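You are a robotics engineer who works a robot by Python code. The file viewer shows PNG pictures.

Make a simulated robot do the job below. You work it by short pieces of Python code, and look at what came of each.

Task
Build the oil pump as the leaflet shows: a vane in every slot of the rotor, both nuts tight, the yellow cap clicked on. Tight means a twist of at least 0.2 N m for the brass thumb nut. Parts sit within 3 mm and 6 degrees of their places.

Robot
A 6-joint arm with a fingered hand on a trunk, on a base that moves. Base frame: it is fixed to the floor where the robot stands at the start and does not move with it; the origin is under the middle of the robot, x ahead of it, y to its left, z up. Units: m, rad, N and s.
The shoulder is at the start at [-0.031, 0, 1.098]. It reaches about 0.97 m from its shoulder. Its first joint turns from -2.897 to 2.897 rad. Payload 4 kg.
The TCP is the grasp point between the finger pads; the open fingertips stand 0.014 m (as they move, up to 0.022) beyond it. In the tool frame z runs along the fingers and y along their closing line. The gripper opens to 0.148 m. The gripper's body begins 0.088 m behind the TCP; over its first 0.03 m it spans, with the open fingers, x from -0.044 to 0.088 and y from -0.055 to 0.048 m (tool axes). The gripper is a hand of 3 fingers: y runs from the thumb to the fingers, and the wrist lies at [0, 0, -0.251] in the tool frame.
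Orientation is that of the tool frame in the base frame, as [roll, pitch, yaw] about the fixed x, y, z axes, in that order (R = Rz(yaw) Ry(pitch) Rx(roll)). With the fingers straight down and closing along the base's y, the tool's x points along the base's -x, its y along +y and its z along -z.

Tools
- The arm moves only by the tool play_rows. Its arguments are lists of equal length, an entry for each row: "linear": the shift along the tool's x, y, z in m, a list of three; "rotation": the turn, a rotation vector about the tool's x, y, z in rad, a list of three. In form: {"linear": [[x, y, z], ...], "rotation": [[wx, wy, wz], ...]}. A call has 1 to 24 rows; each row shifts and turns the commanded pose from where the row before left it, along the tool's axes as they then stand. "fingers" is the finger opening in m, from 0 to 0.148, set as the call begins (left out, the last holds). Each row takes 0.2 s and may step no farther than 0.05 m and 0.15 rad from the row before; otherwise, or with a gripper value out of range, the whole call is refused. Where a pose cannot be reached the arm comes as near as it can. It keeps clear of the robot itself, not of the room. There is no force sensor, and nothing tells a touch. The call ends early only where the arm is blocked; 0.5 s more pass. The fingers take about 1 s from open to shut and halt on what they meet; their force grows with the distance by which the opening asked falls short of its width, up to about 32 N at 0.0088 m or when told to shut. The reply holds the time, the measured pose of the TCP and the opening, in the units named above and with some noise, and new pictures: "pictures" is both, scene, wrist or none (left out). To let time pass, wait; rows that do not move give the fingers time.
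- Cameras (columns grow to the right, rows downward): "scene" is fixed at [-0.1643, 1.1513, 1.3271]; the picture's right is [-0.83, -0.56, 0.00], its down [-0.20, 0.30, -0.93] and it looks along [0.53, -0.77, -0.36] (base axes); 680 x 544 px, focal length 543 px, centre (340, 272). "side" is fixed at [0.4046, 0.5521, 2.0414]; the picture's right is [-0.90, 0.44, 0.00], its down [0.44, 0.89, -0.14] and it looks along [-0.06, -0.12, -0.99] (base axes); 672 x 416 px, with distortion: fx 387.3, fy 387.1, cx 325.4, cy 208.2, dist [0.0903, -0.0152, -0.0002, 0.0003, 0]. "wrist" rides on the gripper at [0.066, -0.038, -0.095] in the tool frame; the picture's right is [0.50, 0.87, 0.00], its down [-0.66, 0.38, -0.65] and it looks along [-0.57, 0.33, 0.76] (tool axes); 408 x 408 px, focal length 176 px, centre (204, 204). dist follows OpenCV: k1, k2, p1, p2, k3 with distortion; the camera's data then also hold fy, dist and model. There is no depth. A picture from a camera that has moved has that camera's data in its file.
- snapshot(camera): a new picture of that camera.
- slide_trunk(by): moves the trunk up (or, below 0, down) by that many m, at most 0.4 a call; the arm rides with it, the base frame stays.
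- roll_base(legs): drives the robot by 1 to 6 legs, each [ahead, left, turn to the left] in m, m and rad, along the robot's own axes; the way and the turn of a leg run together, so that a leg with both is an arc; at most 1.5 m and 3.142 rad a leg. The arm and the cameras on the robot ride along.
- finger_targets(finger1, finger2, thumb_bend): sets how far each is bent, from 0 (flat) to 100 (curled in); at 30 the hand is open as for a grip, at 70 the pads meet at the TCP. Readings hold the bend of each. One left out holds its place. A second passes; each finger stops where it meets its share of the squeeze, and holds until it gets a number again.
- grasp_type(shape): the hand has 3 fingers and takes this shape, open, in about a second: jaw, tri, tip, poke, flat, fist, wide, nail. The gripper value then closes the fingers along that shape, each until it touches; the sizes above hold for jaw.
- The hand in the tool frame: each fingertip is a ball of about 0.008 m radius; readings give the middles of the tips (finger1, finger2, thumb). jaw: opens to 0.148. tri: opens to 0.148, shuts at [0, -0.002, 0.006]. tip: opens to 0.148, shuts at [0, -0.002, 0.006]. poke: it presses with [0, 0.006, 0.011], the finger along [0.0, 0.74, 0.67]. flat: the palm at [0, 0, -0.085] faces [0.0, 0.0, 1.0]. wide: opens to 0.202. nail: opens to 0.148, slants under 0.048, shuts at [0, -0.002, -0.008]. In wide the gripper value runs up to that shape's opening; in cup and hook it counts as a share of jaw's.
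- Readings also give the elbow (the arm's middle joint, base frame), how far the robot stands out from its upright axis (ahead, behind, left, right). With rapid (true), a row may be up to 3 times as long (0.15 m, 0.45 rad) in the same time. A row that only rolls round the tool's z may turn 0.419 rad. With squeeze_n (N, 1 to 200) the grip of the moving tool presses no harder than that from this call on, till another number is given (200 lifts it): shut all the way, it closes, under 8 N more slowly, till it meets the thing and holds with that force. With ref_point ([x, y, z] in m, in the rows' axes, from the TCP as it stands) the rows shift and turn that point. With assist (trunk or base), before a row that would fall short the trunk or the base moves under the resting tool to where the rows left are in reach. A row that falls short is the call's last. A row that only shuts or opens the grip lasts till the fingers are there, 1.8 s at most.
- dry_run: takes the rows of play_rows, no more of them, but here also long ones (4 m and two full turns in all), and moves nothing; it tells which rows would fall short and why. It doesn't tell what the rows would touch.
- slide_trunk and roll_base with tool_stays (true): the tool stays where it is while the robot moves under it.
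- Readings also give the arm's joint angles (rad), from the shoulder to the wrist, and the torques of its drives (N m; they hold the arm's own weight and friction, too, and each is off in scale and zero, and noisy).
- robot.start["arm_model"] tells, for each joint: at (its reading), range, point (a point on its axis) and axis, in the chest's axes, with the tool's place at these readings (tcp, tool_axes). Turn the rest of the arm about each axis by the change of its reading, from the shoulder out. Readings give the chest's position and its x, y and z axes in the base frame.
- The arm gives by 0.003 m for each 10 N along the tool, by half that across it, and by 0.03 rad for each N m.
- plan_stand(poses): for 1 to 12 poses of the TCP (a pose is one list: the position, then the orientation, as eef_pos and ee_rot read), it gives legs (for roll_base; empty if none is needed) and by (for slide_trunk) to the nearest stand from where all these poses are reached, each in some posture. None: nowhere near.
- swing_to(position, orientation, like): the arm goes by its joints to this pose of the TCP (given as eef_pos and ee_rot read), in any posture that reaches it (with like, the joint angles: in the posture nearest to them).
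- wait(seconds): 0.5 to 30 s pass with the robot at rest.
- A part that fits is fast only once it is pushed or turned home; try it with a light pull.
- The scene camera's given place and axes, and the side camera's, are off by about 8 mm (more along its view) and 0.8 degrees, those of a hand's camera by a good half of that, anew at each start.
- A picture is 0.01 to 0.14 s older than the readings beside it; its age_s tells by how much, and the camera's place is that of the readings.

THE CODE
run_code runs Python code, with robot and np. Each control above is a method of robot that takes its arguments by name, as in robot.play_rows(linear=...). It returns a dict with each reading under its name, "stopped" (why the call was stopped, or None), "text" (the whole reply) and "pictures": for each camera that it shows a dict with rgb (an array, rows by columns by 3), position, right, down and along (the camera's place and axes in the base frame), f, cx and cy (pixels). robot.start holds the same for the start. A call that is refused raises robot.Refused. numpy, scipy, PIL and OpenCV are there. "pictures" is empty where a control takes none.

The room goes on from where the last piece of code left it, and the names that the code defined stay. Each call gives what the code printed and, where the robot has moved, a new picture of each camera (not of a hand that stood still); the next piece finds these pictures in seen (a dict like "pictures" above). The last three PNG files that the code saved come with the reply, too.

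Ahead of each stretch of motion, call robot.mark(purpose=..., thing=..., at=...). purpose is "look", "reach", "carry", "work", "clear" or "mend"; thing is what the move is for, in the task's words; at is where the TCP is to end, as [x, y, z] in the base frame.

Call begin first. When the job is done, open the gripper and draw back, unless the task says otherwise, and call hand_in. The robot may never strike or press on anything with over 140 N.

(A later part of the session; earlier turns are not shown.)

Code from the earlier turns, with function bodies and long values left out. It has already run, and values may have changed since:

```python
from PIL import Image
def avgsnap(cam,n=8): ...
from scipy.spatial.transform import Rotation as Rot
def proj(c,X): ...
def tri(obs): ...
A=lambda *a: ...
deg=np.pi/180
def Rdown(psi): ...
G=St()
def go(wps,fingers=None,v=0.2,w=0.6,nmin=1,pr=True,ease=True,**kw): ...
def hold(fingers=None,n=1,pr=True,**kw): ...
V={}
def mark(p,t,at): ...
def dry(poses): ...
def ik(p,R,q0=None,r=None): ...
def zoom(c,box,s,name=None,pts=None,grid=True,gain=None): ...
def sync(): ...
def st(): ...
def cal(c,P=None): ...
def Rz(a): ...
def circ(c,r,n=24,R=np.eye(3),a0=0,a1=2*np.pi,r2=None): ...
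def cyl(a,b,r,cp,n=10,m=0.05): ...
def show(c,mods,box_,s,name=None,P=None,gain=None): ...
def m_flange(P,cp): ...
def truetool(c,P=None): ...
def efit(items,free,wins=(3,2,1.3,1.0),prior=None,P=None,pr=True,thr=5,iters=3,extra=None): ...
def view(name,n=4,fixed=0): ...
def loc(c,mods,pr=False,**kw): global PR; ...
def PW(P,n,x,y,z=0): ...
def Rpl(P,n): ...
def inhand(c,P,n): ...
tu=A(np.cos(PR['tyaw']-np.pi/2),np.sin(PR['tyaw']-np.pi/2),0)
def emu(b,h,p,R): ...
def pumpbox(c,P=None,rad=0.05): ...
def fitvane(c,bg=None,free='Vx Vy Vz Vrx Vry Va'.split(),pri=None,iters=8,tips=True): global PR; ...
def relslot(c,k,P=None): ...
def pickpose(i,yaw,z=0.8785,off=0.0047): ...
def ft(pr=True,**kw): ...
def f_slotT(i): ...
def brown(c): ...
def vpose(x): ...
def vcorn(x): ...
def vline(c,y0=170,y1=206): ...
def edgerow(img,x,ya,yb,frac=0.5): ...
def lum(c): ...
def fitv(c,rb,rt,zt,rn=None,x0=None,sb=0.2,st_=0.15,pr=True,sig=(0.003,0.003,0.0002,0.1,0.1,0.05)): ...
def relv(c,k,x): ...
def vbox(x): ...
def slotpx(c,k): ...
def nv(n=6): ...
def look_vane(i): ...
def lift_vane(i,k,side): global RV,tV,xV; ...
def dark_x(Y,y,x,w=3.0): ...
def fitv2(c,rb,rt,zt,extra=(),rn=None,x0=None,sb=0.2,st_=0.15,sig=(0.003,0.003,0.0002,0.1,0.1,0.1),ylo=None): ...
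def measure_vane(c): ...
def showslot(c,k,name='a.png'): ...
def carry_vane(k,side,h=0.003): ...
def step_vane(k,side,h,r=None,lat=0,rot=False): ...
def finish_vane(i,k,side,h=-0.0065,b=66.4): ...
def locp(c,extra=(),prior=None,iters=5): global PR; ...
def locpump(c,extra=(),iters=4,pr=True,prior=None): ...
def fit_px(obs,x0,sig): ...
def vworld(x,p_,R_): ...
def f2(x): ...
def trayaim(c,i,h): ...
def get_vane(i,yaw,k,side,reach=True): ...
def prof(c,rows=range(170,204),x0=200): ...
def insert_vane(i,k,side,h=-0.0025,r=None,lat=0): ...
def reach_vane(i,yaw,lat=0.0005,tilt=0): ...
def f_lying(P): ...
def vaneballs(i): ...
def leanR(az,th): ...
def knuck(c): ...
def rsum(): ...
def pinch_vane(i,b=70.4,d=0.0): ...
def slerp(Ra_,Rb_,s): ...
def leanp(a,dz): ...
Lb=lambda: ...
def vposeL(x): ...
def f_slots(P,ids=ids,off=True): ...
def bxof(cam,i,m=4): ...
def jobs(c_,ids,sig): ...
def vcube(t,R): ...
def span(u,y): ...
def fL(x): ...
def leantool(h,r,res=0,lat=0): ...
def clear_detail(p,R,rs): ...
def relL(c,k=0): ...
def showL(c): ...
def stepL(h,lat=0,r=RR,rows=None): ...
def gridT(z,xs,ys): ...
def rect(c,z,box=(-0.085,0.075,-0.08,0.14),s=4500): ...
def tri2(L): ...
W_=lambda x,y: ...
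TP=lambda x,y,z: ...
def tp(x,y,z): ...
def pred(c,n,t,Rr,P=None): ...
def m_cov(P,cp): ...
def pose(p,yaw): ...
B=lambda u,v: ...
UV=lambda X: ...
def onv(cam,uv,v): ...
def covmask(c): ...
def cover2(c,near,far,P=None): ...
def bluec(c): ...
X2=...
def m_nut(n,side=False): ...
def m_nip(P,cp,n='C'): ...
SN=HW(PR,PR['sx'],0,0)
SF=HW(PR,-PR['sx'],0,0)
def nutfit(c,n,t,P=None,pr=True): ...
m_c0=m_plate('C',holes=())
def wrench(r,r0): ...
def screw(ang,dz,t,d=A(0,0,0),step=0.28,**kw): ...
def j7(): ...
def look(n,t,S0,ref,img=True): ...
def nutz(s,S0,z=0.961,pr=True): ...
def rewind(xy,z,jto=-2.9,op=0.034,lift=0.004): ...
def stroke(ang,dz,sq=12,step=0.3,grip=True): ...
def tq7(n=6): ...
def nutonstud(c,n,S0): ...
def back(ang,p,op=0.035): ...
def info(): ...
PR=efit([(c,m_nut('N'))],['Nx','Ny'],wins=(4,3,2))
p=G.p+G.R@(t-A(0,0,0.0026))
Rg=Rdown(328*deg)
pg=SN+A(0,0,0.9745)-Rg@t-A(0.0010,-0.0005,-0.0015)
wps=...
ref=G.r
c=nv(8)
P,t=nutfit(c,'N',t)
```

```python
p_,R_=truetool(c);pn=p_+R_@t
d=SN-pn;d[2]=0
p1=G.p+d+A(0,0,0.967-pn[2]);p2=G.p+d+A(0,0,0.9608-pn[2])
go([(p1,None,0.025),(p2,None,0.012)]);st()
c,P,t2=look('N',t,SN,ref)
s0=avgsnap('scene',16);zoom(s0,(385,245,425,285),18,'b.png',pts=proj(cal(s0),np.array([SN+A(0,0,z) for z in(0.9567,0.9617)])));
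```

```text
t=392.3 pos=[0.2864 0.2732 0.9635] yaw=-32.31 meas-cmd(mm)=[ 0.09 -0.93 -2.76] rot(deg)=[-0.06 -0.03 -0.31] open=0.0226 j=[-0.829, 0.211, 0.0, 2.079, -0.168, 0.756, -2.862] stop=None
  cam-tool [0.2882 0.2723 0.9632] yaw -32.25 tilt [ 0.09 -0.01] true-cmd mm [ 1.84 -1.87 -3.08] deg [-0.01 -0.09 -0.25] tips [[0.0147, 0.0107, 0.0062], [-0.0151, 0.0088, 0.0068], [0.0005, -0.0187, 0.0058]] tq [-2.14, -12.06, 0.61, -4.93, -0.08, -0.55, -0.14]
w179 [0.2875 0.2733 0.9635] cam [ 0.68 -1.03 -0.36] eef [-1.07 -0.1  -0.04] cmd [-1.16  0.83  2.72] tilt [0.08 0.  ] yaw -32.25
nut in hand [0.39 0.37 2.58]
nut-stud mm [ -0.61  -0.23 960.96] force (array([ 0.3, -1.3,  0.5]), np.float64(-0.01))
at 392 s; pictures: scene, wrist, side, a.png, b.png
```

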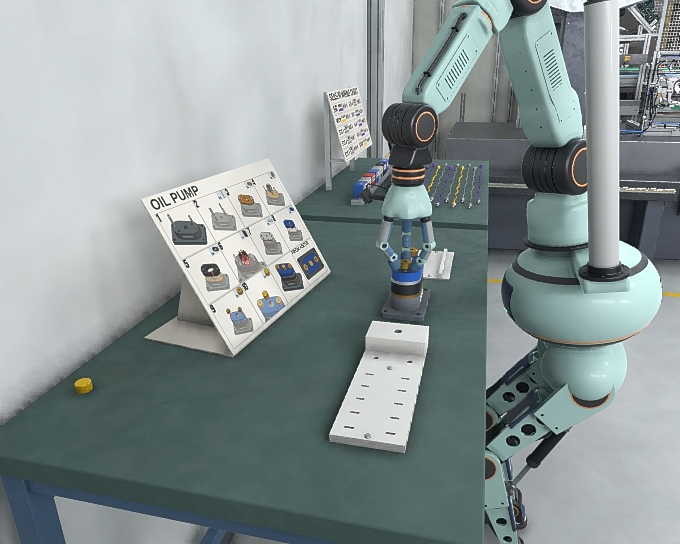

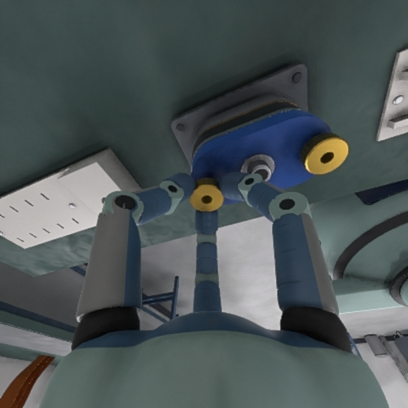

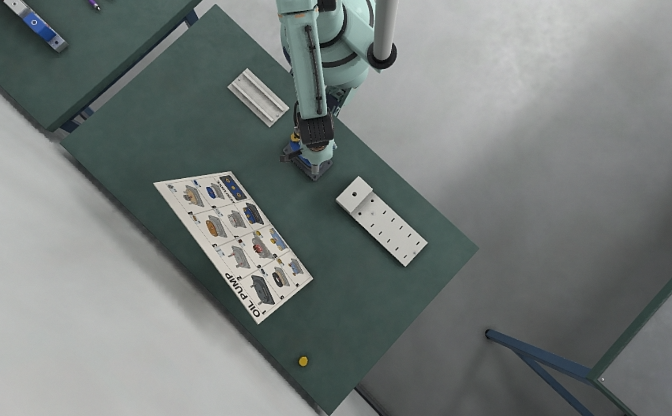

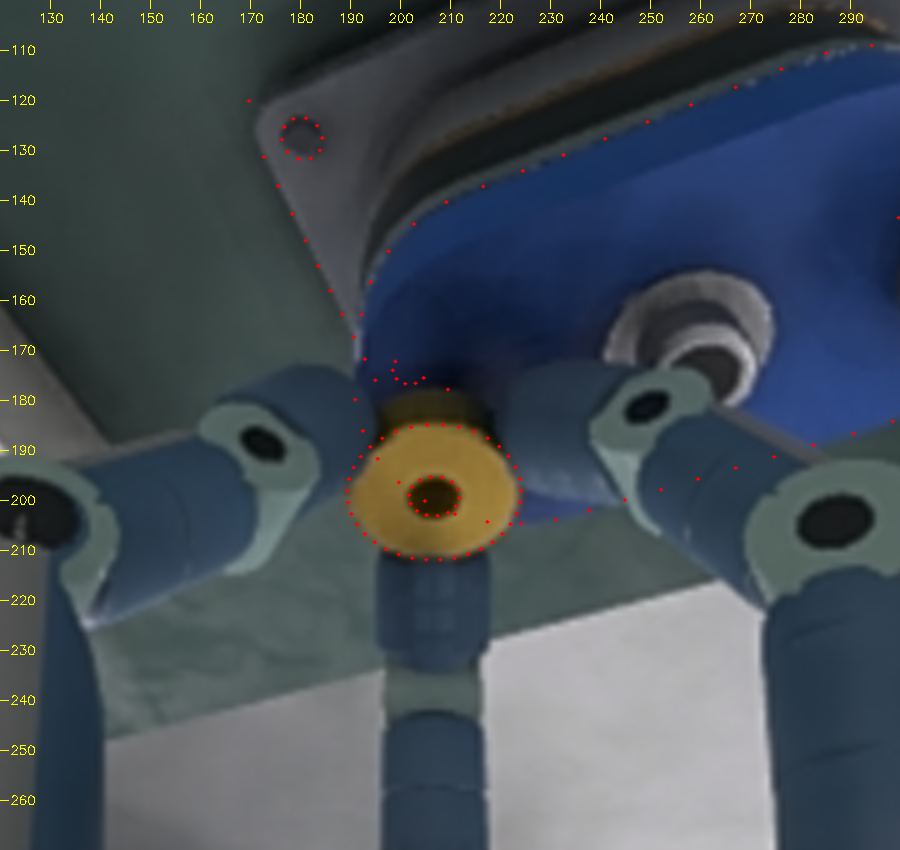

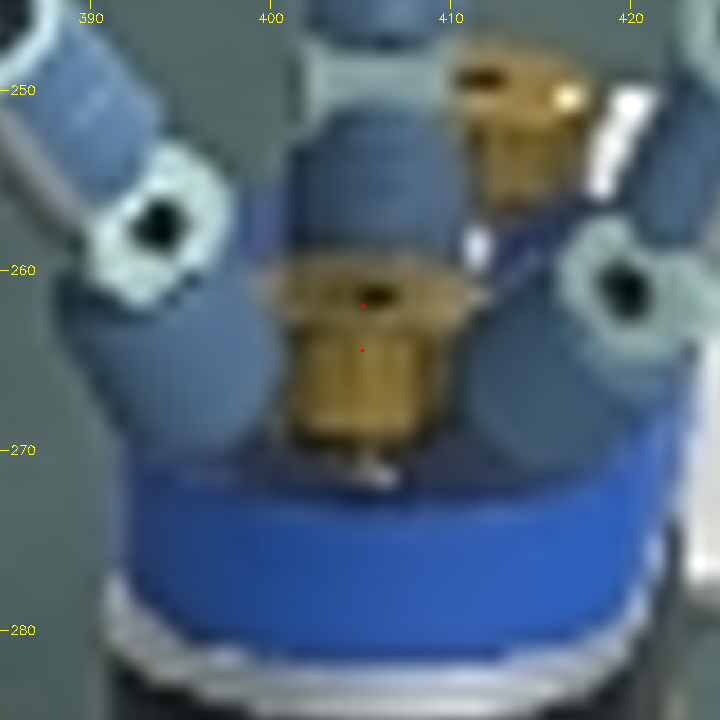

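```python
go([(G.p+A(0.0002,-0.0002,-0.002),None)],v=0.01);st();F=wrench(G.r,ref)[0];print(F)
if F[2]<2:
    go([(G.p+A(0,0,-0.001),None)],v=0.01);st();print(wrench(G.r,ref))
mark('work','brass thumb nut',SN+A(0,0,0.959))
screw(2.9-j7(),-0.0011,A(0.0003,0.0001,0.0025),step=0.3);st()
c,P,t2=look('N',t,SN,ref,img=False)
s1=avgsnap('scene',16)
def cmp(a,b): Image.fromarray(np.hstack([zoom(x,(388,247,421,280),16,pts=proj(cal(x),np.array([SN+A(0,0,z) for z in(0.9567,0.9617)]))) for x in (a,b)])).save('b.png')
cmp(s0,s1)
```

```text
t=393.1 pos=[0.2862 0.2733 0.9633] yaw=-32.31 meas-cmd(mm)=[-0.31 -0.63 -0.96] rot(deg)=[ 0.11 -0.   -0.31] open=0.0232 j=[-0.829, 0.211, 0.0, 2.079, -0.168, 0.752, -2.862] stop=None
  cam-tool [0.288  0.2722 0.9627] yaw -32.28 tilt [0.1  0.06] true-cmd mm [ 1.46 -1.72 -1.58] deg [ 0.06 -0.1  -0.28] tips [[0.0167, 0.0107, 0.0059], [-0.0148, 0.0098, 0.0054], [0.0003, -0.0188, 0.005]] tq [-1.83, -10.24, 0.64, -3.93, -0.27, -0.63, -0.15]
[-0.7 -1.3  5.1]
t=397.7 pos=[0.2857 0.2733 0.9618] yaw=-2.46 meas-cmd(mm)=[-0.71 -0.5  -1.36] rot(deg)=[-0.26  0.07 -0.33] open=0.024 j=[-0.827, 0.216, 0.0, 2.077, -0.169, 0.756, 2.901] stop=None
  cam-tool [0.288  0.2733 0.9625] yaw -2.38 tilt [-0.01 -0.24] true-cmd mm [ 1.55 -0.53 -0.7 ] deg [-0.24  0.01 -0.24] tips [[0.0167, 0.0107, 0.0059], [-0.0152, 0.0101, 0.0047], [-0.0005, -0.0182, 0.0048]] tq [-1.3, -10.41, 0.76, -4.57, -0.38, -0.89, -0.09]
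w180 [0.2879 0.273  0.9623] cam [0.09 0.26 0.18] eef [-2.17  0.28 -0.48] cmd [-1.46  0.78  0.88] tilt [-0.01 -0.25] yaw -2.38
nut in hand [-0.71  1.11  2.99]
nut-stud mm [ -1.09  -1.08 959.3 ] force (array([-1.7, -2.1,  5.1]), np.float64(0.04))
at 398 s; pictures: scene, wrist, side, b.png
```

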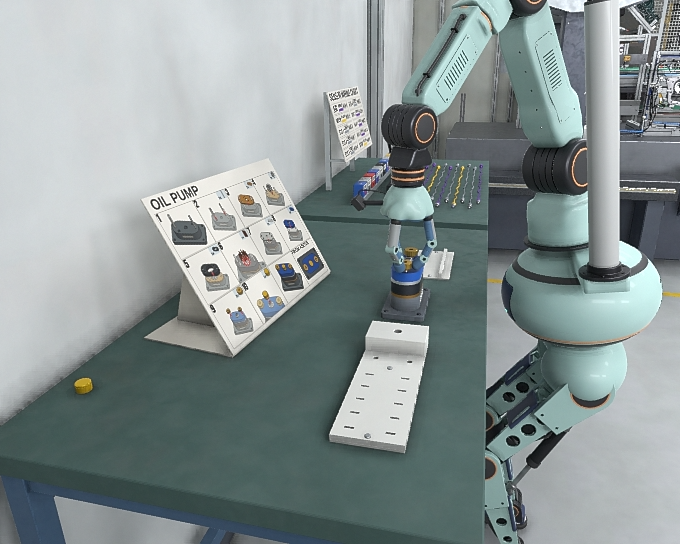

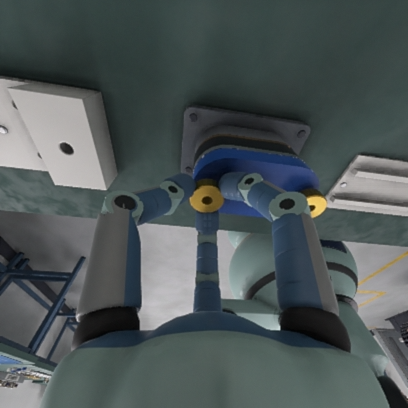

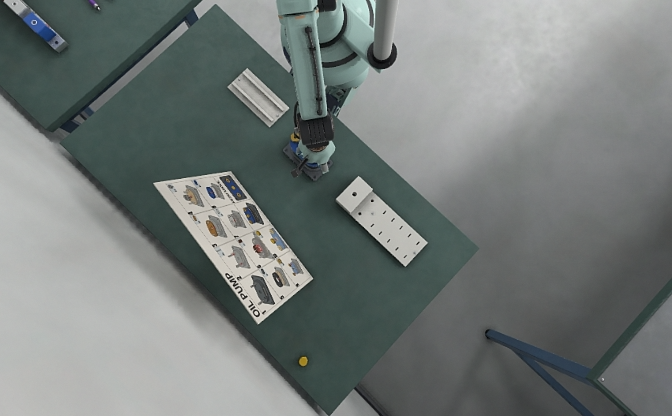

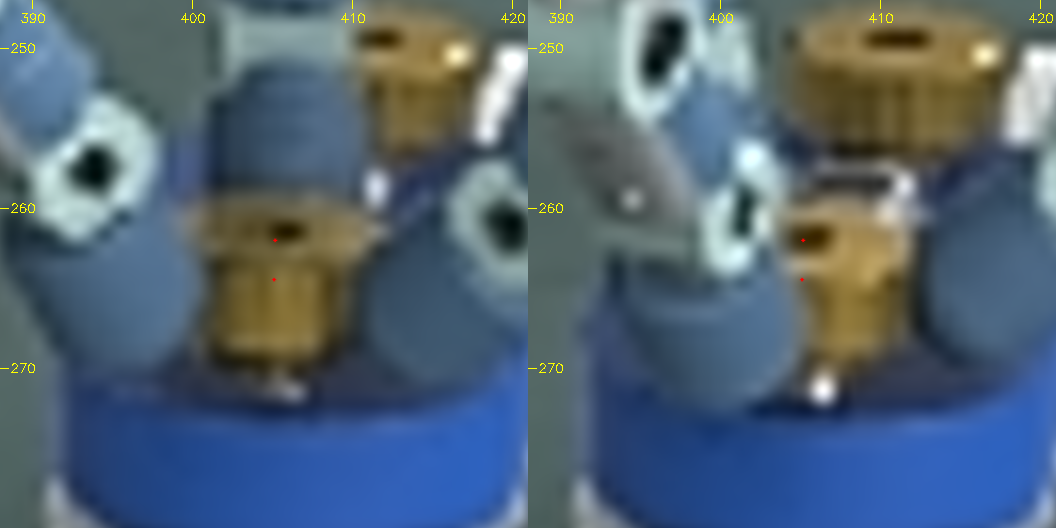

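```python
XN=G.p+G.R@A(-0.0001,0.0004,0)+A(-0.0002,-0.0003,0);print(XN)
rewind(XN,G.p[2]+0.0012);st();ref=G.r;info()
c=nv(6);covmask(c);loc(c,[m_flange,m_c0]);P=nutonstud(c,'N',SN)
P1=dict(PR);P1.update(Mx=SF[0],My=SF[1],Mz=0.9568,Mrx=0.,Mry=0.);P1=efit([(c,m_nut('M'))],['Mx','My','Mz'],P=P1,wins=(3,2,1.2),prior={'Mx':(SF[0],0.0003),'My':(SF[1],0.0003)})
stroke(2.9-j7(),-0.0012);info()
s2=avgsnap('scene',16);cmp(s1,s2)
```

```text
[0.2861 0.2731 0.9632]
  cam-tool [0.2863 0.2727 0.9618] yaw -29.90 tilt [ 0.   -0.35] true-cmd mm [ 0.25 -0.41 -2.56] deg [-0.35 -0.   -0.14] tips [[0.0222, 0.0125, 0.0056], [-0.022, 0.012, 0.0056], [-0.0002, -0.0244, 0.006]] tq [-2.33, -12.09, 0.54, -4.87, -0.09, -0.28, -0.12]
402.3 yaw -29.8 twist 0.03 r [25.5 25.1 24.4] ang [ 29. 151. -90.] z [5.6 5.6 6. ] open 0.0352 F [0. 0. 0.]
w181 [0.2867 0.2726 0.9624] cam [-0.33  0.1  -0.57] eef [-1.48  0.71 -0.97] cmd [-0.58  0.51  1.99] tilt [ 0.   -0.34] yaw -29.9
nut top 0.9626 in hand [ 1.35 -0.52 -0.23]
Mx=0.31707(0.14) My=0.18922(0.19) Mz=0.95766(0.25)
rms [(48, 0.44)]
t=407.6 pos=[0.2867 0.2728 0.9599] yaw=-2.23 meas-cmd(mm)=[ 0.6  -0.3  -3.26] rot(deg)=[-0.15  0.01 -0.21] open=0.0234 j=[-0.827, 0.216, 0.0, 2.082, -0.169, 0.747, 2.899] stop=None
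407.6 yaw -2.0 twist -0.04 r [19.3 17.5 18. ] ang [ 29. 151. -90.] z [6.  5.1 4.7] open 0.0234 F [-0.3 -0.7  2.4]
at 408 s; pictures: scene, wrist, side, b.png
```

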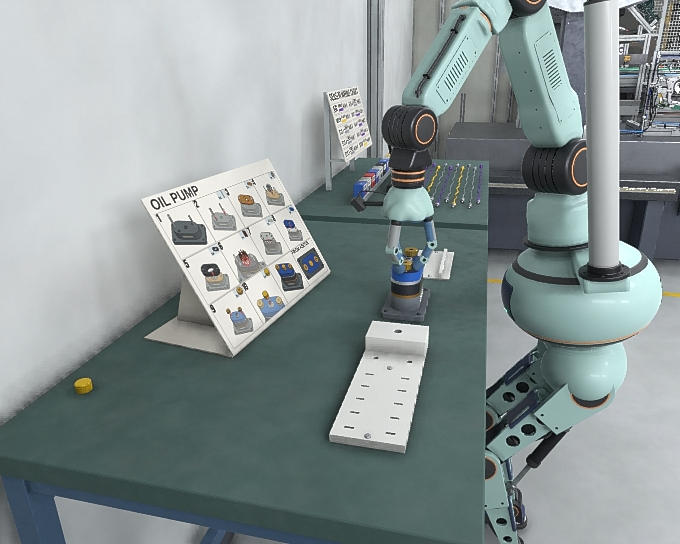

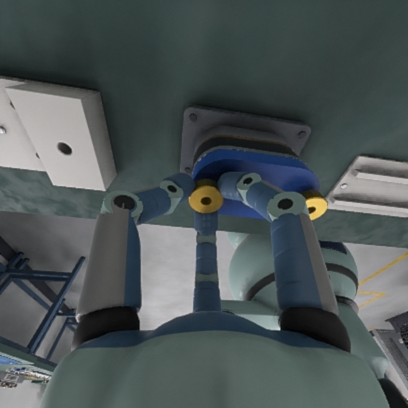

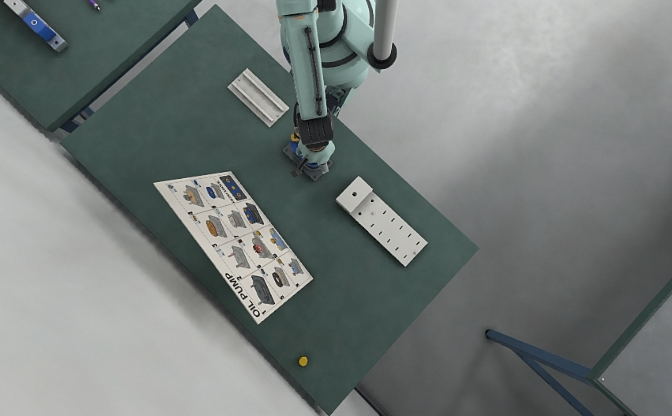

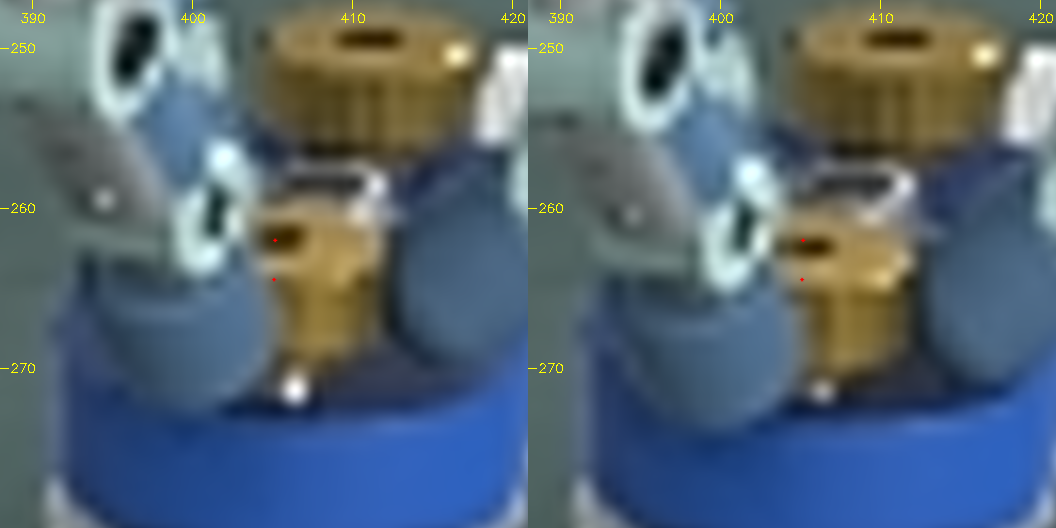

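```python
XN=A(0.2865,0.2733,0)
rewind(XN,0.9653);ref=G.r;info()
c=nv(6);covmask(c);loc(c,[m_flange,m_c0]);P=nutonstud(c,'N',SN)
stroke(2.9-j7(),-0.0012);tw=info()
if tw<0.1:
    rewind(XN,0.9644,op=0.033,lift=0.005);ref=G.r;info()
    c=nv(6);covmask(c);loc(c,[m_flange,m_c0]);P=nutonstud(c,'N',SN)
    P1=efit([(c,m_nut('M'))],['Mx','My','Mz'],P=dict(PR,Mx=SF[0],My=SF[1],Mz=0.9572,Mrx=0.,Mry=0.),wins=(3,2,1.2),prior={'Mx':(SF[0],0.0003),'My':(SF[1],0.0003)})
    stroke(2.9-j7(),-0.0012);tw=info()
s3=avgsnap('scene',16);cmp(s2,s3)
```

```text
412.1 yaw -29.8 twist 0.0 r [25.  25.2 25.1] ang [ 31. 150. -90.] z [5.6 5.9 6.4] open 0.0344 F [0. 0. 0.]
w182 [0.2875 0.2719 0.9614] cam [-0.24 -0.22 -0.51] eef [-1.2  -0.01 -0.08] cmd [-1.    1.39  3.92] tilt [ 0.25 -0.06] yaw -29.63
nut top 0.9598 in hand [ 0.21 -0.97  1.64]
t=417.3 pos=[0.2871 0.2742 0.9591] yaw=-2.69 meas-cmd(mm)=[ 0.6  0.9 -5. ] rot(deg)=[-0.03  0.06 -0.5 ] open=0.022 j=[-0.826, 0.216, 0.0, 2.084, -0.169, 0.742, 2.904] stop=None
417.3 yaw -2.2 twist 0.01 r [19.2 18.5 18.2] ang [ 34. 146. -90.] z [5.4 4.9 6.1] open 0.022 F [2.5 1.6 1.1]
421.7 yaw -29.7 twist 0.01 r [23.9 24.5 24.9] ang [ 31. 150. -89.] z [5.4 6.1 6.1] open 0.0335 F [0. 0. 0.]
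w183 [0.2878 0.273  0.9605] cam [ 1.01  0.59 -0.74] eef [-1.31  0.77 -0.68] cmd [-1.31  0.27  3.92] tilt [ 0.04 -0.27] yaw -29.6
nut top 0.9591 in hand [0.48 0.17 1.4 ]
Mx=0.31760(0.14) My=0.18909(0.19) Mz=0.95669(0.25)
rms [(47, 0.49)]
t=426.8 pos=[0.289  0.2718 0.9572] yaw=-2.58 meas-cmd(mm)=[ 2.5 -1.5 -6. ] rot(deg)=[-0.09  0.06 -0.38] open=0.0238 j=[-0.826, 0.22, 0.0, 2.082, -0.166, 0.742, 2.901] stop=None
426.8 yaw -2.2 twist -0.04 r [19.2 17.5 19.2] ang [ 28. 149. -90.] z [5.3 5.3 6.2] open 0.0238 F [ 0.5 -0.3  0.6]
at 427 s; pictures: scene, wrist, side, b.png
```

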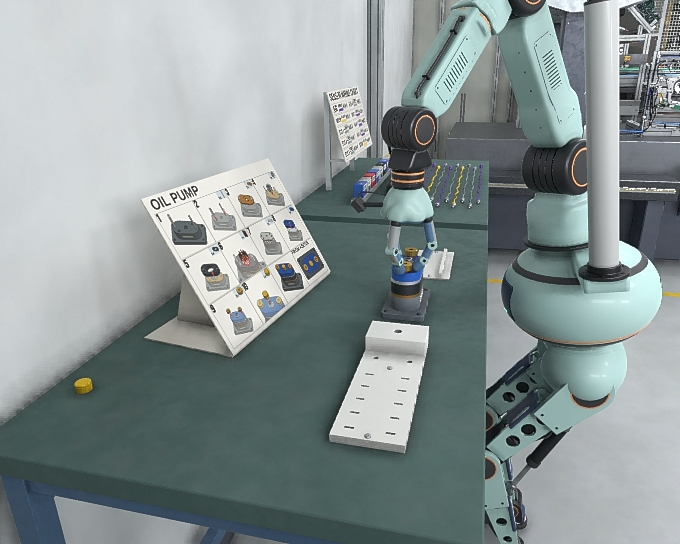

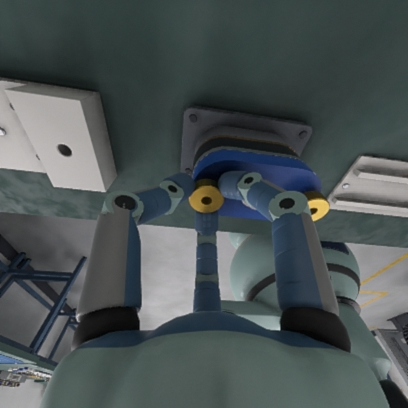

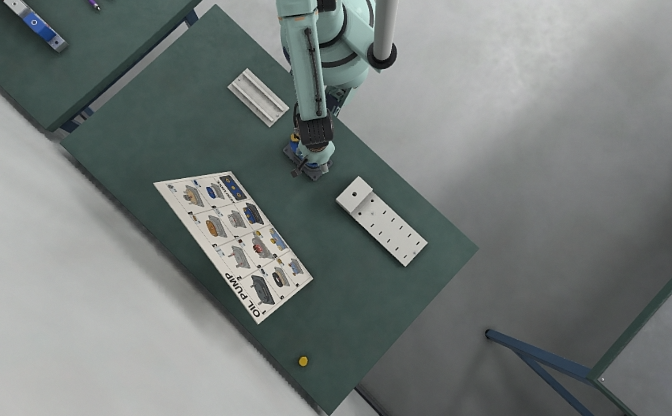

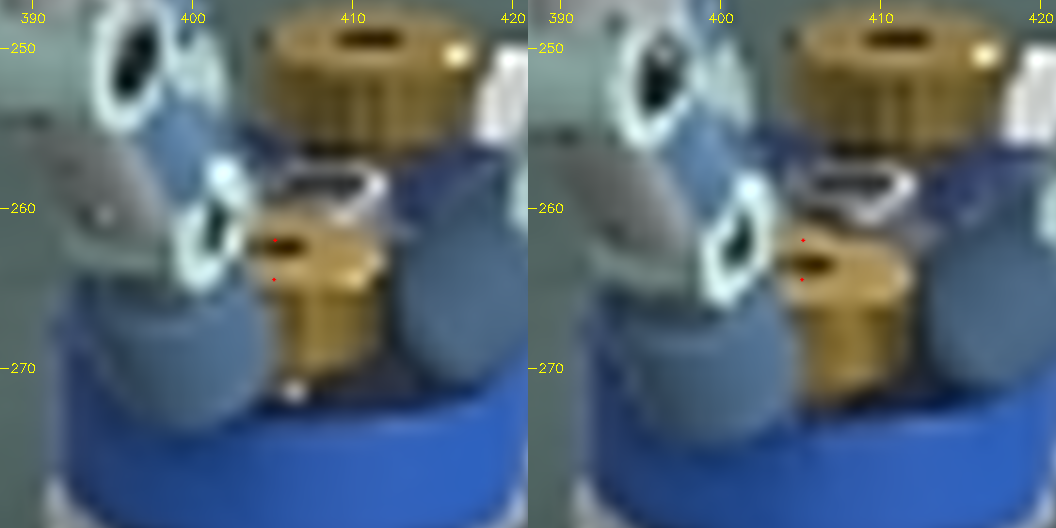

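```python
rewind(XN,G.p[2]+0.0018,op=0.033,lift=0.005);ref=G.r;info();st()
c=nv(6);covmask(c);loc(c,[m_flange,m_c0]);P=nutonstud(c,'N',SN)
for k,a in enumerate((70,120,30,90)):
    stroke(a*deg,-0.0008*a/360,grip=(k==0));tw=info()
    if tw>0.1: break
s4=avgsnap('scene',16);cmp(s3,s4)
```

```text
431.2 yaw -29.8 twist 0.0 r [24.4 23.7 24. ] ang [ 30. 149. -90.] z [5.9 5.  5.9] open 0.0334 F [0. 0. 0.]
  cam-tool [0.2873 0.2727 0.9595] yaw -29.81 tilt [ 0.16 -0.15] true-cmd mm [ 0.81 -0.61 -5.51] deg [-0.15 -0.16  0.01] tips [[0.0211, 0.0122, 0.0059], [-0.0204, 0.0121, 0.005], [0.0002, -0.024, 0.0059]] tq [-1.64, -11.67, 0.79, -4.15, -0.22, -0.35, -0.15]
w184 [0.2878 0.2733 0.9597] cam [-0.47 -0.64 -0.2 ] eef [ 0.02  0.17 -2.29] cmd [-1.28 -0.03  5.31] tilt [ 0.16 -0.15] yaw -29.81
nut top 0.9577 in hand [0.59 0.14 1.97]
t=433.3 pos=[0.2879 0.2733 0.9574] yaw=-99.98 meas-cmd(mm)=[ 1.4   0.   -7.44] rot(deg)=[-0.18 -0.   -0.16] open=0.0234 j=[-0.826, 0.218, 0.0, 2.082, -0.168, 0.745, -1.682] stop=None
433.3 yaw -99.8 twist -0.01 r [18.3 18.6 20.2] ang [ 32. 148. -90.] z [6.2 5.6 5.3] open 0.0234 F [-1.1  1.6 -5. ]
t=435.3 pos=[0.2873 0.2733 0.9596] yaw=140.03 meas-cmd(mm)=[ 0.8   0.   -4.98] rot(deg)=[ 0.03 -0.1  -0.15] open=0.0223 j=[-0.827, 0.218, 0.0, 2.084, -0.171, 0.74, 0.417] stop=None
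435.3 yaw 140.2 twist 0.05 r [16.6 17.5 17.1] ang [ 34. 144. -91.] z [4.2 5.2 5. ] open 0.0223 F [ 3.6  1.5 -4.2]
t=436.3 pos=[0.2888 0.2729 0.9591] yaw=110.18 meas-cmd(mm)=[ 2.3  -0.4  -5.41] rot(deg)=[-0.05 -0.36  0.  ] open=0.0219 j=[-0.826, 0.218, 0.0, 2.084, -0.175, 0.74, 0.937] stop=None
436.3 yaw 110.2 twist 0.19 r [16.5 16.1 17.1] ang [ 22. 143. -91.] z [5.5 4.4 5. ] open 0.0219 F [ 4.4  0.1 -4.6]
at 436 s; pictures: scene, wrist, side, b.png
```

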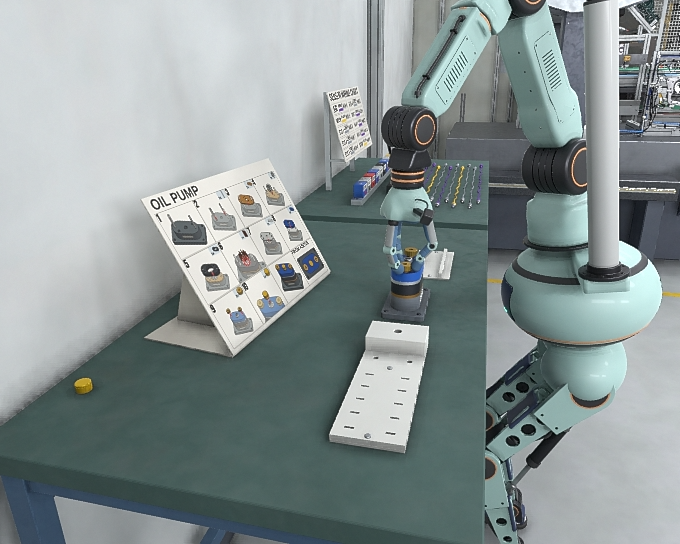

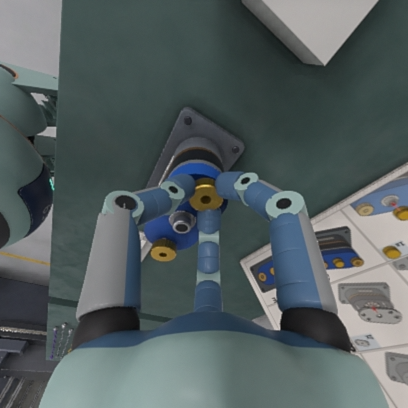

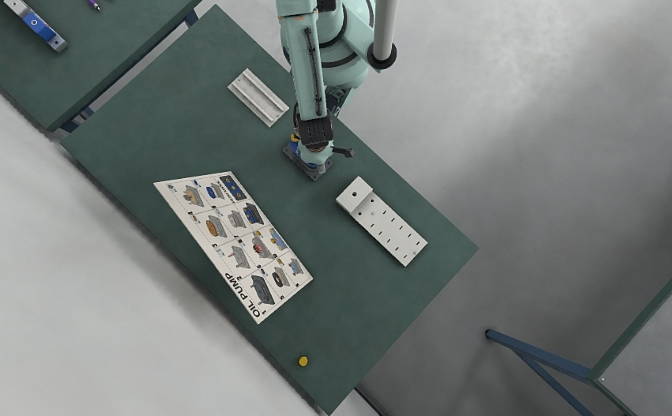

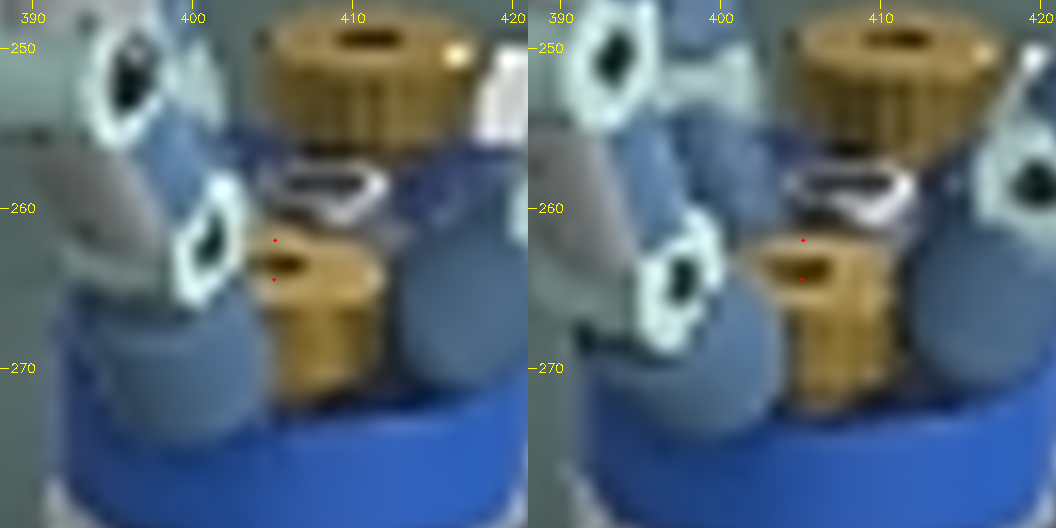

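```python
for k,sq in enumerate((16,20,22,24)):
    stroke(0.15,0,sq=sq,step=0.15,grip=False);tw=info()
    if tw>0.3 or tw<0.08: break
if tw>0.3 or tw<0.08:
    mark('clear','brass thumb nut',G.p+A(0,0,0.03))
    hold(fingers=0.036,squeeze_n=12);info()
```

```text
t=437.1 pos=[0.2885 0.2731 0.959 ] yaw=101.41 meas-cmd(mm)=[ 2.   -0.2  -5.51] rot(deg)=[-0.16 -0.36 -0.17] open=0.0218 j=[-0.827, 0.218, 0.0, 2.084, -0.178, 0.742, 1.098] stop=None
437.1 yaw 101.6 twist 0.17 r [17.1 16.1 17.1] ang [ 29. 143. -91.] z [4.6 4.4 5. ] open 0.0218 F [ 5.  -0.5 -4.8]
t=437.8 pos=[0.2883 0.2732 0.9585] yaw=92.82 meas-cmd(mm)=[ 1.8  -0.1  -6.01] rot(deg)=[-0.21 -0.45 -0.17] open=0.0222 j=[-0.829, 0.22, 0.0, 2.082, -0.18, 0.742, 1.25] stop=None
437.8 yaw 93.0 twist 0.25 r [16.  17.8 16.8] ang [ 22. 137. -90.] z [4.8 4.7 3.9] open 0.0222 F [ 3.3  1.8 -4.9]
t=438.6 pos=[0.2882 0.2731 0.9584] yaw=84.28 meas-cmd(mm)=[ 1.7  -0.2  -6.11] rot(deg)=[ 0.04 -0.15 -0.11] open=0.0222 j=[-0.827, 0.216, 0.0, 2.087, -0.175, 0.735, 1.391] stop=None
438.6 yaw 84.4 twist 0.28 r [15.3 17.8 16.8] ang [ 28. 137. -90.] z [5.3 4.7 3.9] open 0.0222 F [ 5.3  2.2 -3.7]
t=439.4 pos=[0.2883 0.273  0.9584] yaw=76.09 meas-cmd(mm)=[ 1.8  -0.3  -6.11] rot(deg)=[-0.06 -0.02  0.29] open=0.0223 j=[-0.826, 0.22, 0.0, 2.084, -0.173, 0.74, 1.532] stop=None
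439.4 yaw 75.8 twist 0.3 r [15.3 17.8 16.8] ang [ 28. 137. -90.] z [5.3 4.7 3.9] open 0.0223 F [ 5.6  2.3 -4.1]
at 439 s; pictures: scene, wrist, side
```

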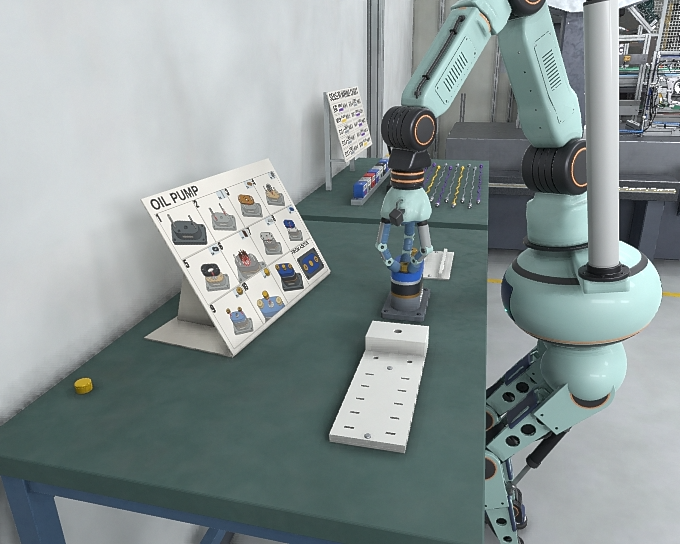

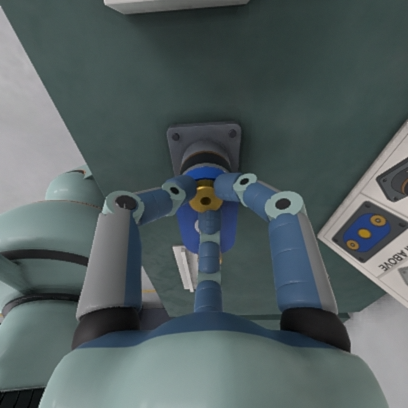

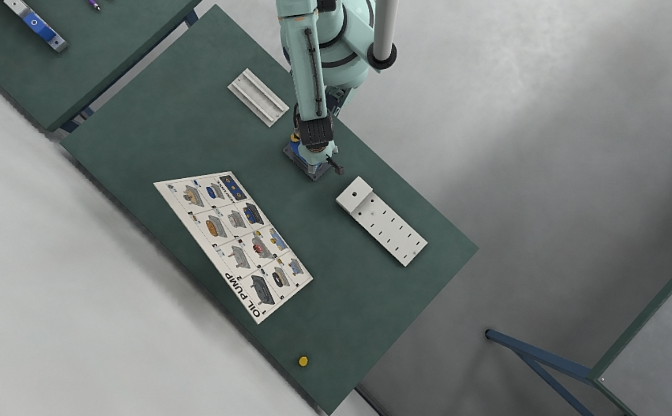

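```python
for k in range(2):
    stroke(0.26,0,sq=24,step=0.15,grip=False);tw=info()
    if tw<0.1: break
mark('clear','brass thumb nut',G.p+A(0,0,0.03))
hold(fingers=0.036,squeeze_n=12);info()
c=nv(6);s5=avgsnap('scene',16);cmp(s4,s5)
```

```text
t=440.4 pos=[0.2885 0.2728 0.9586] yaw=61.48 meas-cmd(mm)=[ 2.   -0.5  -5.91] rot(deg)=[-0.03 -0.41  0.57] open=0.0223 j=[-0.829, 0.218, 0.0, 2.084, -0.178, 0.738, 1.794] stop=None
440.4 yaw 60.9 twist 0.39 r [16.6 17.8 16.8] ang [ 31. 137. -90.] z [5.2 4.7 3.9] open 0.0223 F [ 6.2  1.9 -4. ]
t=441.5 pos=[0.2808 0.2735 0.959 ] yaw=45.84 meas-cmd(mm)=[-5.7   0.2  -5.51] rot(deg)=[ 0.02  0.11 -0.17] open=0.0058 j=[-0.831, 0.218, 0.0, 2.084, -0.164, 0.744, 2.061] stop=None
441.5 yaw 46.0 twist 0.03 r [ 9.5 13.8 12.9] ang [ 159. -131.  -86.] z [-6.4 -1.2  3.7] open 0.0058 F [-12.1   1.6  -2.4]
t=442.8 pos=[0.2854 0.2715 0.9655] yaw=45.66 meas-cmd(mm)=[-1.1  -1.8   0.99] rot(deg)=[ 0.23 -0.18 -0.34] open=0.038 j=[-0.831, 0.204, 0.0, 2.082, -0.168, 0.754, 2.066] stop=None
442.8 yaw 46.0 twist -0.03 r [18.6 26.1 25.7] ang [ 28. 150. -89.] z [-0.1  6.5  6.3] open 0.038 F [-7.4 -3.7 15.5]
at 443 s; pictures: scene, wrist, side, b.png
```

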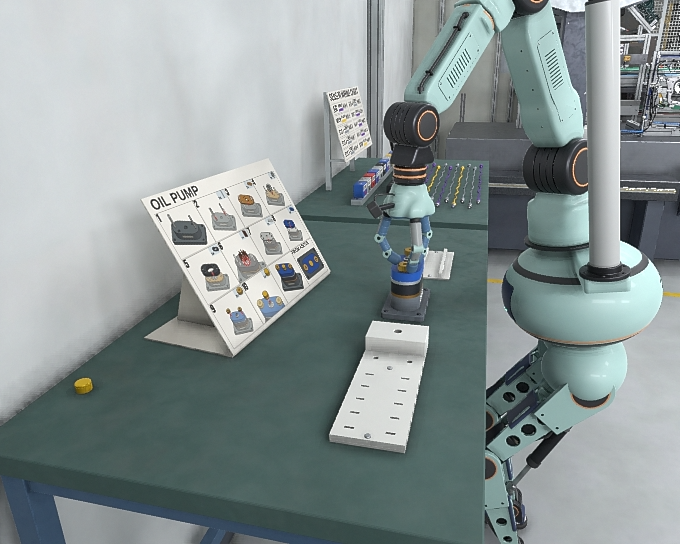

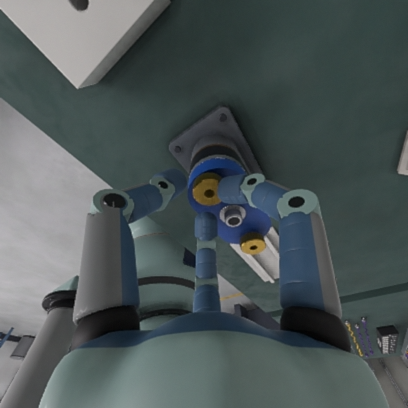

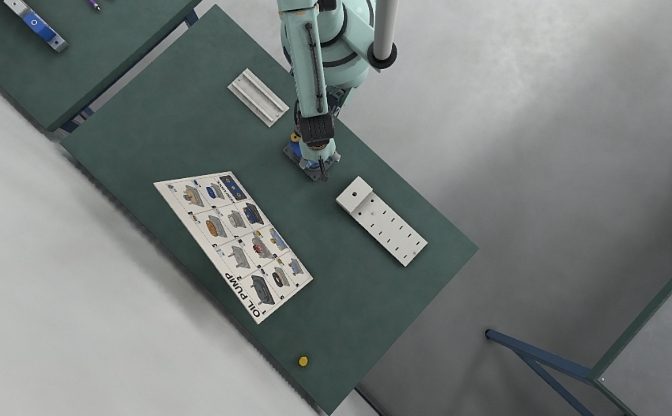

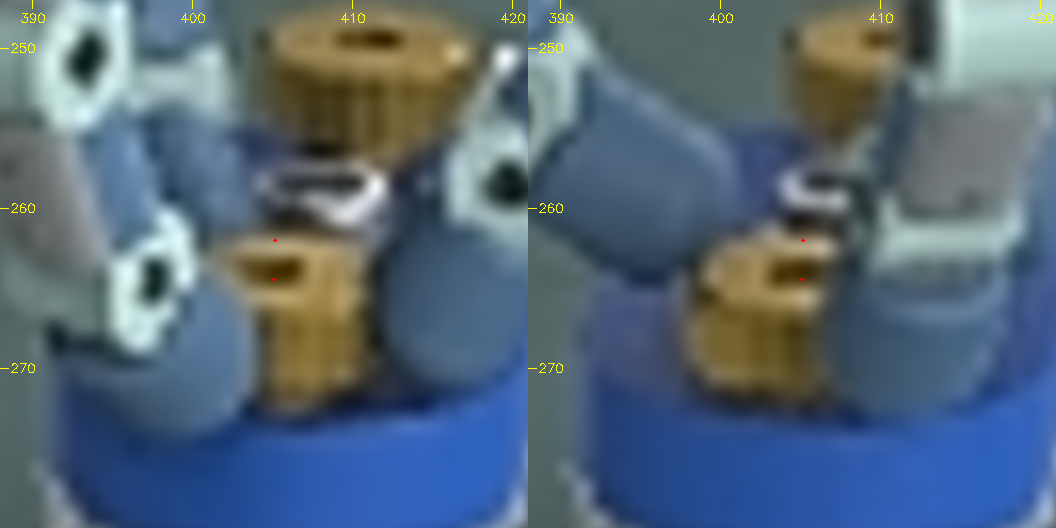

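```python
go([(G.p+A(0,0,0.045),None)],fingers=0.052,v=0.09);st();sync()
G.n+=1;c=view(f'w{G.n}',n=8,fixed=16);covmask(c);loc(c,[m_flange,m_c0,m_nip])
for n,S0 in (('M',SF),('N',SN)):
    P1=efit([(c,m_nut(n))],[n+'x',n+'y',n+'z'],P=dict(PR,**{n+'x':S0[0],n+'y':S0[1],n+'z':0.957,n+'rx':0.,n+'ry':0.}),wins=(3,2,1.2),prior={n+'x':(S0[0],0.0003),n+'y':(S0[1],0.0003)})
im1=zoom(c['S'],(380,235,436,291),10);im2=zoom(c['S'],(62,364,104,406),13.34);im3=zoom(c['D'],(289,347,317,375),20)
Image.fromarray(np.hstack([i[:560,:560] for i in (im1,im2,im3)])).save('a.png')
Image.fromarray(np.hstack([zoom(V['w176'],(248,285,288,325),14),zoom(V['w177'],(251,300,291,340),14)])).save('b.png')
```

```text
t=444.0 pos=[0.2877 0.2735 1.0044] yaw=46.01 meas-cmd(mm)=[ 1.2   0.2  -5.11] rot(deg)=[0.1  0.03 0.  ] open=0.0517 j=[-0.838, 0.14, 0.0, 2.037, -0.148, 0.866, 2.039] stop=None
  cam-tool [0.2871 0.2729 1.0047] yaw 45.91 tilt [-0.09  0.09] true-cmd mm [ 0.62 -0.39 -4.8 ] deg [ 0.09  0.09 -0.09] tips [[0.0304, 0.0174, 0.0064], [-0.0299, 0.017, 0.0062], [0.0004, -0.0353, 0.0061]] tq [-1.73, -10.84, 0.73, -5.4, -0.06, -0.2, -0.19]
w186 [0.2878 0.2727 1.0063] cam [-0.69  0.18 -1.61] eef [-0.11  0.77 -1.92] cmd [-0.69  0.18 -1.61] tilt [-0.08  0.1 ] yaw 45.91
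Mx=0.31760(0.11) My=0.18926(0.29) Mz=0.95765(0.29)
rms [(50, 0.37)]
Nx=0.28853(0.09) Ny=0.27295(0.24) Nz=0.95788(0.44)
rms [(43, 0.26)]
at 444 s; pictures: scene, wrist, side, a.png, b.png
```

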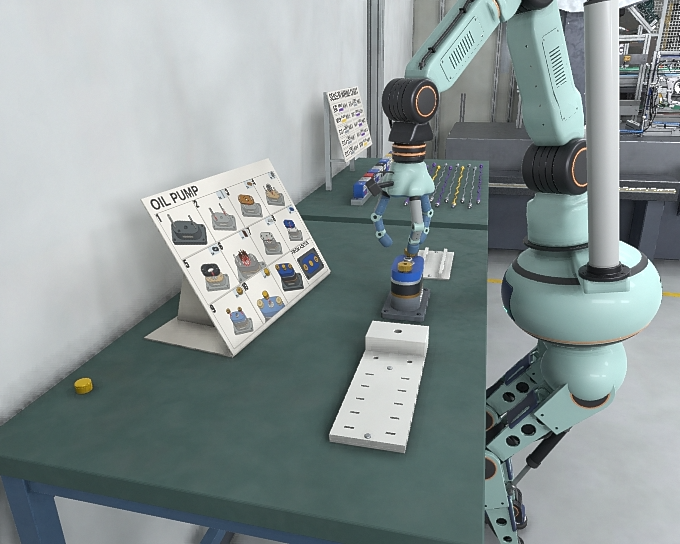

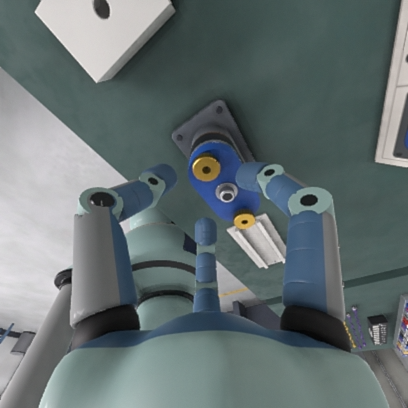

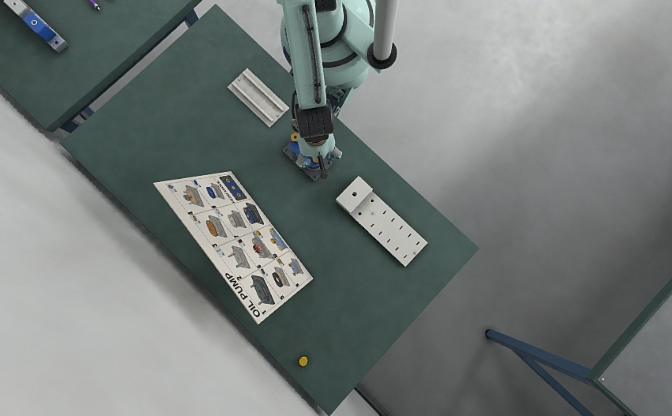

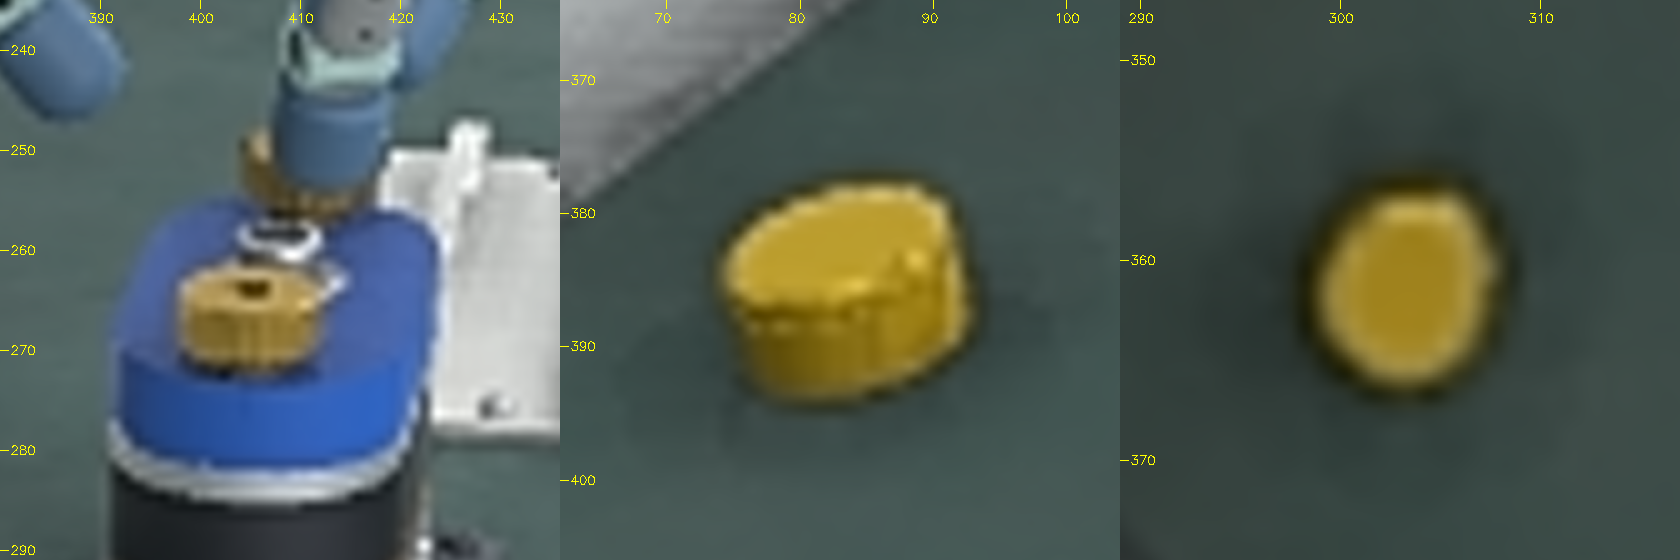

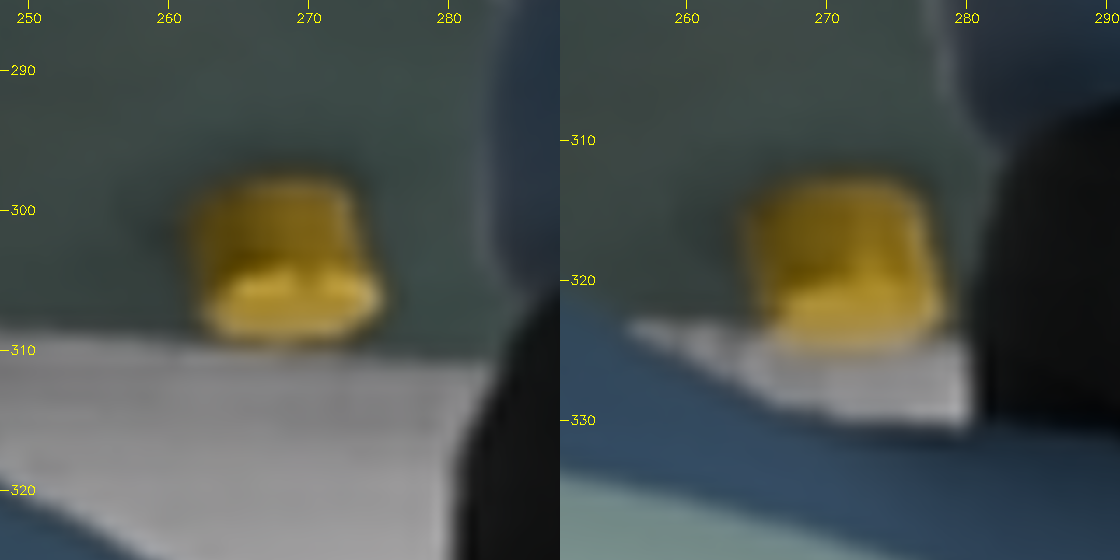

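```python
Sx=cal(c['S']);D=cal(c['D'])
XK,e=tri([(Sx,(82.8,382.4)),(D,(303.2,361.6)),(cal(V['w176']),(268.8,306.7)),(cal(V['w177']),(272.3,322.8))]);print(XK,e,UV(XK))
PR.update(Kx=XK[0],Ky=XK[1],Kz=XK[2],Ka=0.,Krx=0.,Kry=0.,KR=0.0118,KH=0.0145)
def m_cap(side=True,top=True):
    def m(P,cp):
        R=Rpl(P,'K');c_=PW(P,'K',0,0);X,T=circ(c_,P['KR'],36,R);fr=((cp-X)*(X-c_)).sum(1)>0;o=[(X,T,np.ones(36,bool) if top else ~fr)]
        if side: o.append((X-R[:,2]*P['KH'],T,fr));o+=cyl(c_,c_-R[:,2]*P['KH'],P['KR'],cp,4,0.15)
        return o
    return m
Image.fromarray(np.hstack([show(c['S'],[m_cap()],(62,364,104,406),13)[:540,:540],show(V['w176'],[m_cap()],(248,285,288,325),13.5)])).save('a.png')
def lean(yaw,a,az): return Rot.from_rotvec(-a*A(-np.sin(az),np.cos(az),0)).as_matrix()@Rdown(yaw)
bK=B(0.112,0.362);sh=bK-0.031*tu;az=np.arctan2(*(XK-sh)[1::-1]);print(az/deg,np.linalg.norm((XK-sh)[:2]))
for a in (6,7,8,9):
    R=lean(az+150*deg,a*deg,az)
    ps=[emu(bK,0.34,p,R_) for p,R_ in [(A(0.25,0.55,1.0),Rdown(100*deg)),(A(0.45,0.7,0.96),Rdown(170*deg)),(XK+A(0,0,0.035)-R[:,2]*0.0,R),(XK+A(0,0,0.0),R)]]
    print(a,R[:,2].round(3),dry(ps)['text'].split('\n')[0][:150],ik(*ps[-1],q0=[-0.2,1.0,0,0.6,0,1.2,-1])[0].round(2),ik(*ps[-2],q0=[-0.2,1.0,0,0.6,0,1.2,-1])[0].round(2))
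```

```text
[0.5848 0.7745 0.8628] [array([-0.09,  0.46]), array([ 0.25, -0.08]), array([-0.29,  0.34]), array([-0.13,  0.11])] [0.809 0.537 0.863]
32.86966311688719 0.7482245094417558
6 [ 0.088  0.057 -0.995] every row is in reach [-0.24  1.2   0.    0.42 -0.04  1.27 -1.04] [-0.24  1.17  0.    0.38 -0.04  1.34 -1.04]
7 [ 0.102  0.066 -0.993] every row is in reach [-0.24  1.15  0.    0.52 -0.04  1.2  -1.04] [-0.24  1.12  0.    0.49 -0.04  1.26 -1.04]
8 [ 0.117  0.076 -0.99 ] every row is in reach [-0.24  1.12  0.    0.59 -0.04  1.14 -1.03] [-0.24  1.08  0.    0.56 -0.04  1.21 -1.03]
9 [ 0.131  0.085 -0.988] every row is in reach [-0.24  1.09  0.    0.65 -0.04  1.1  -1.03] [-0.24  1.05  0.    0.63 -0.04  1.15 -1.03]
at 444 s; pictures: scene, wrist, side, a.png
```

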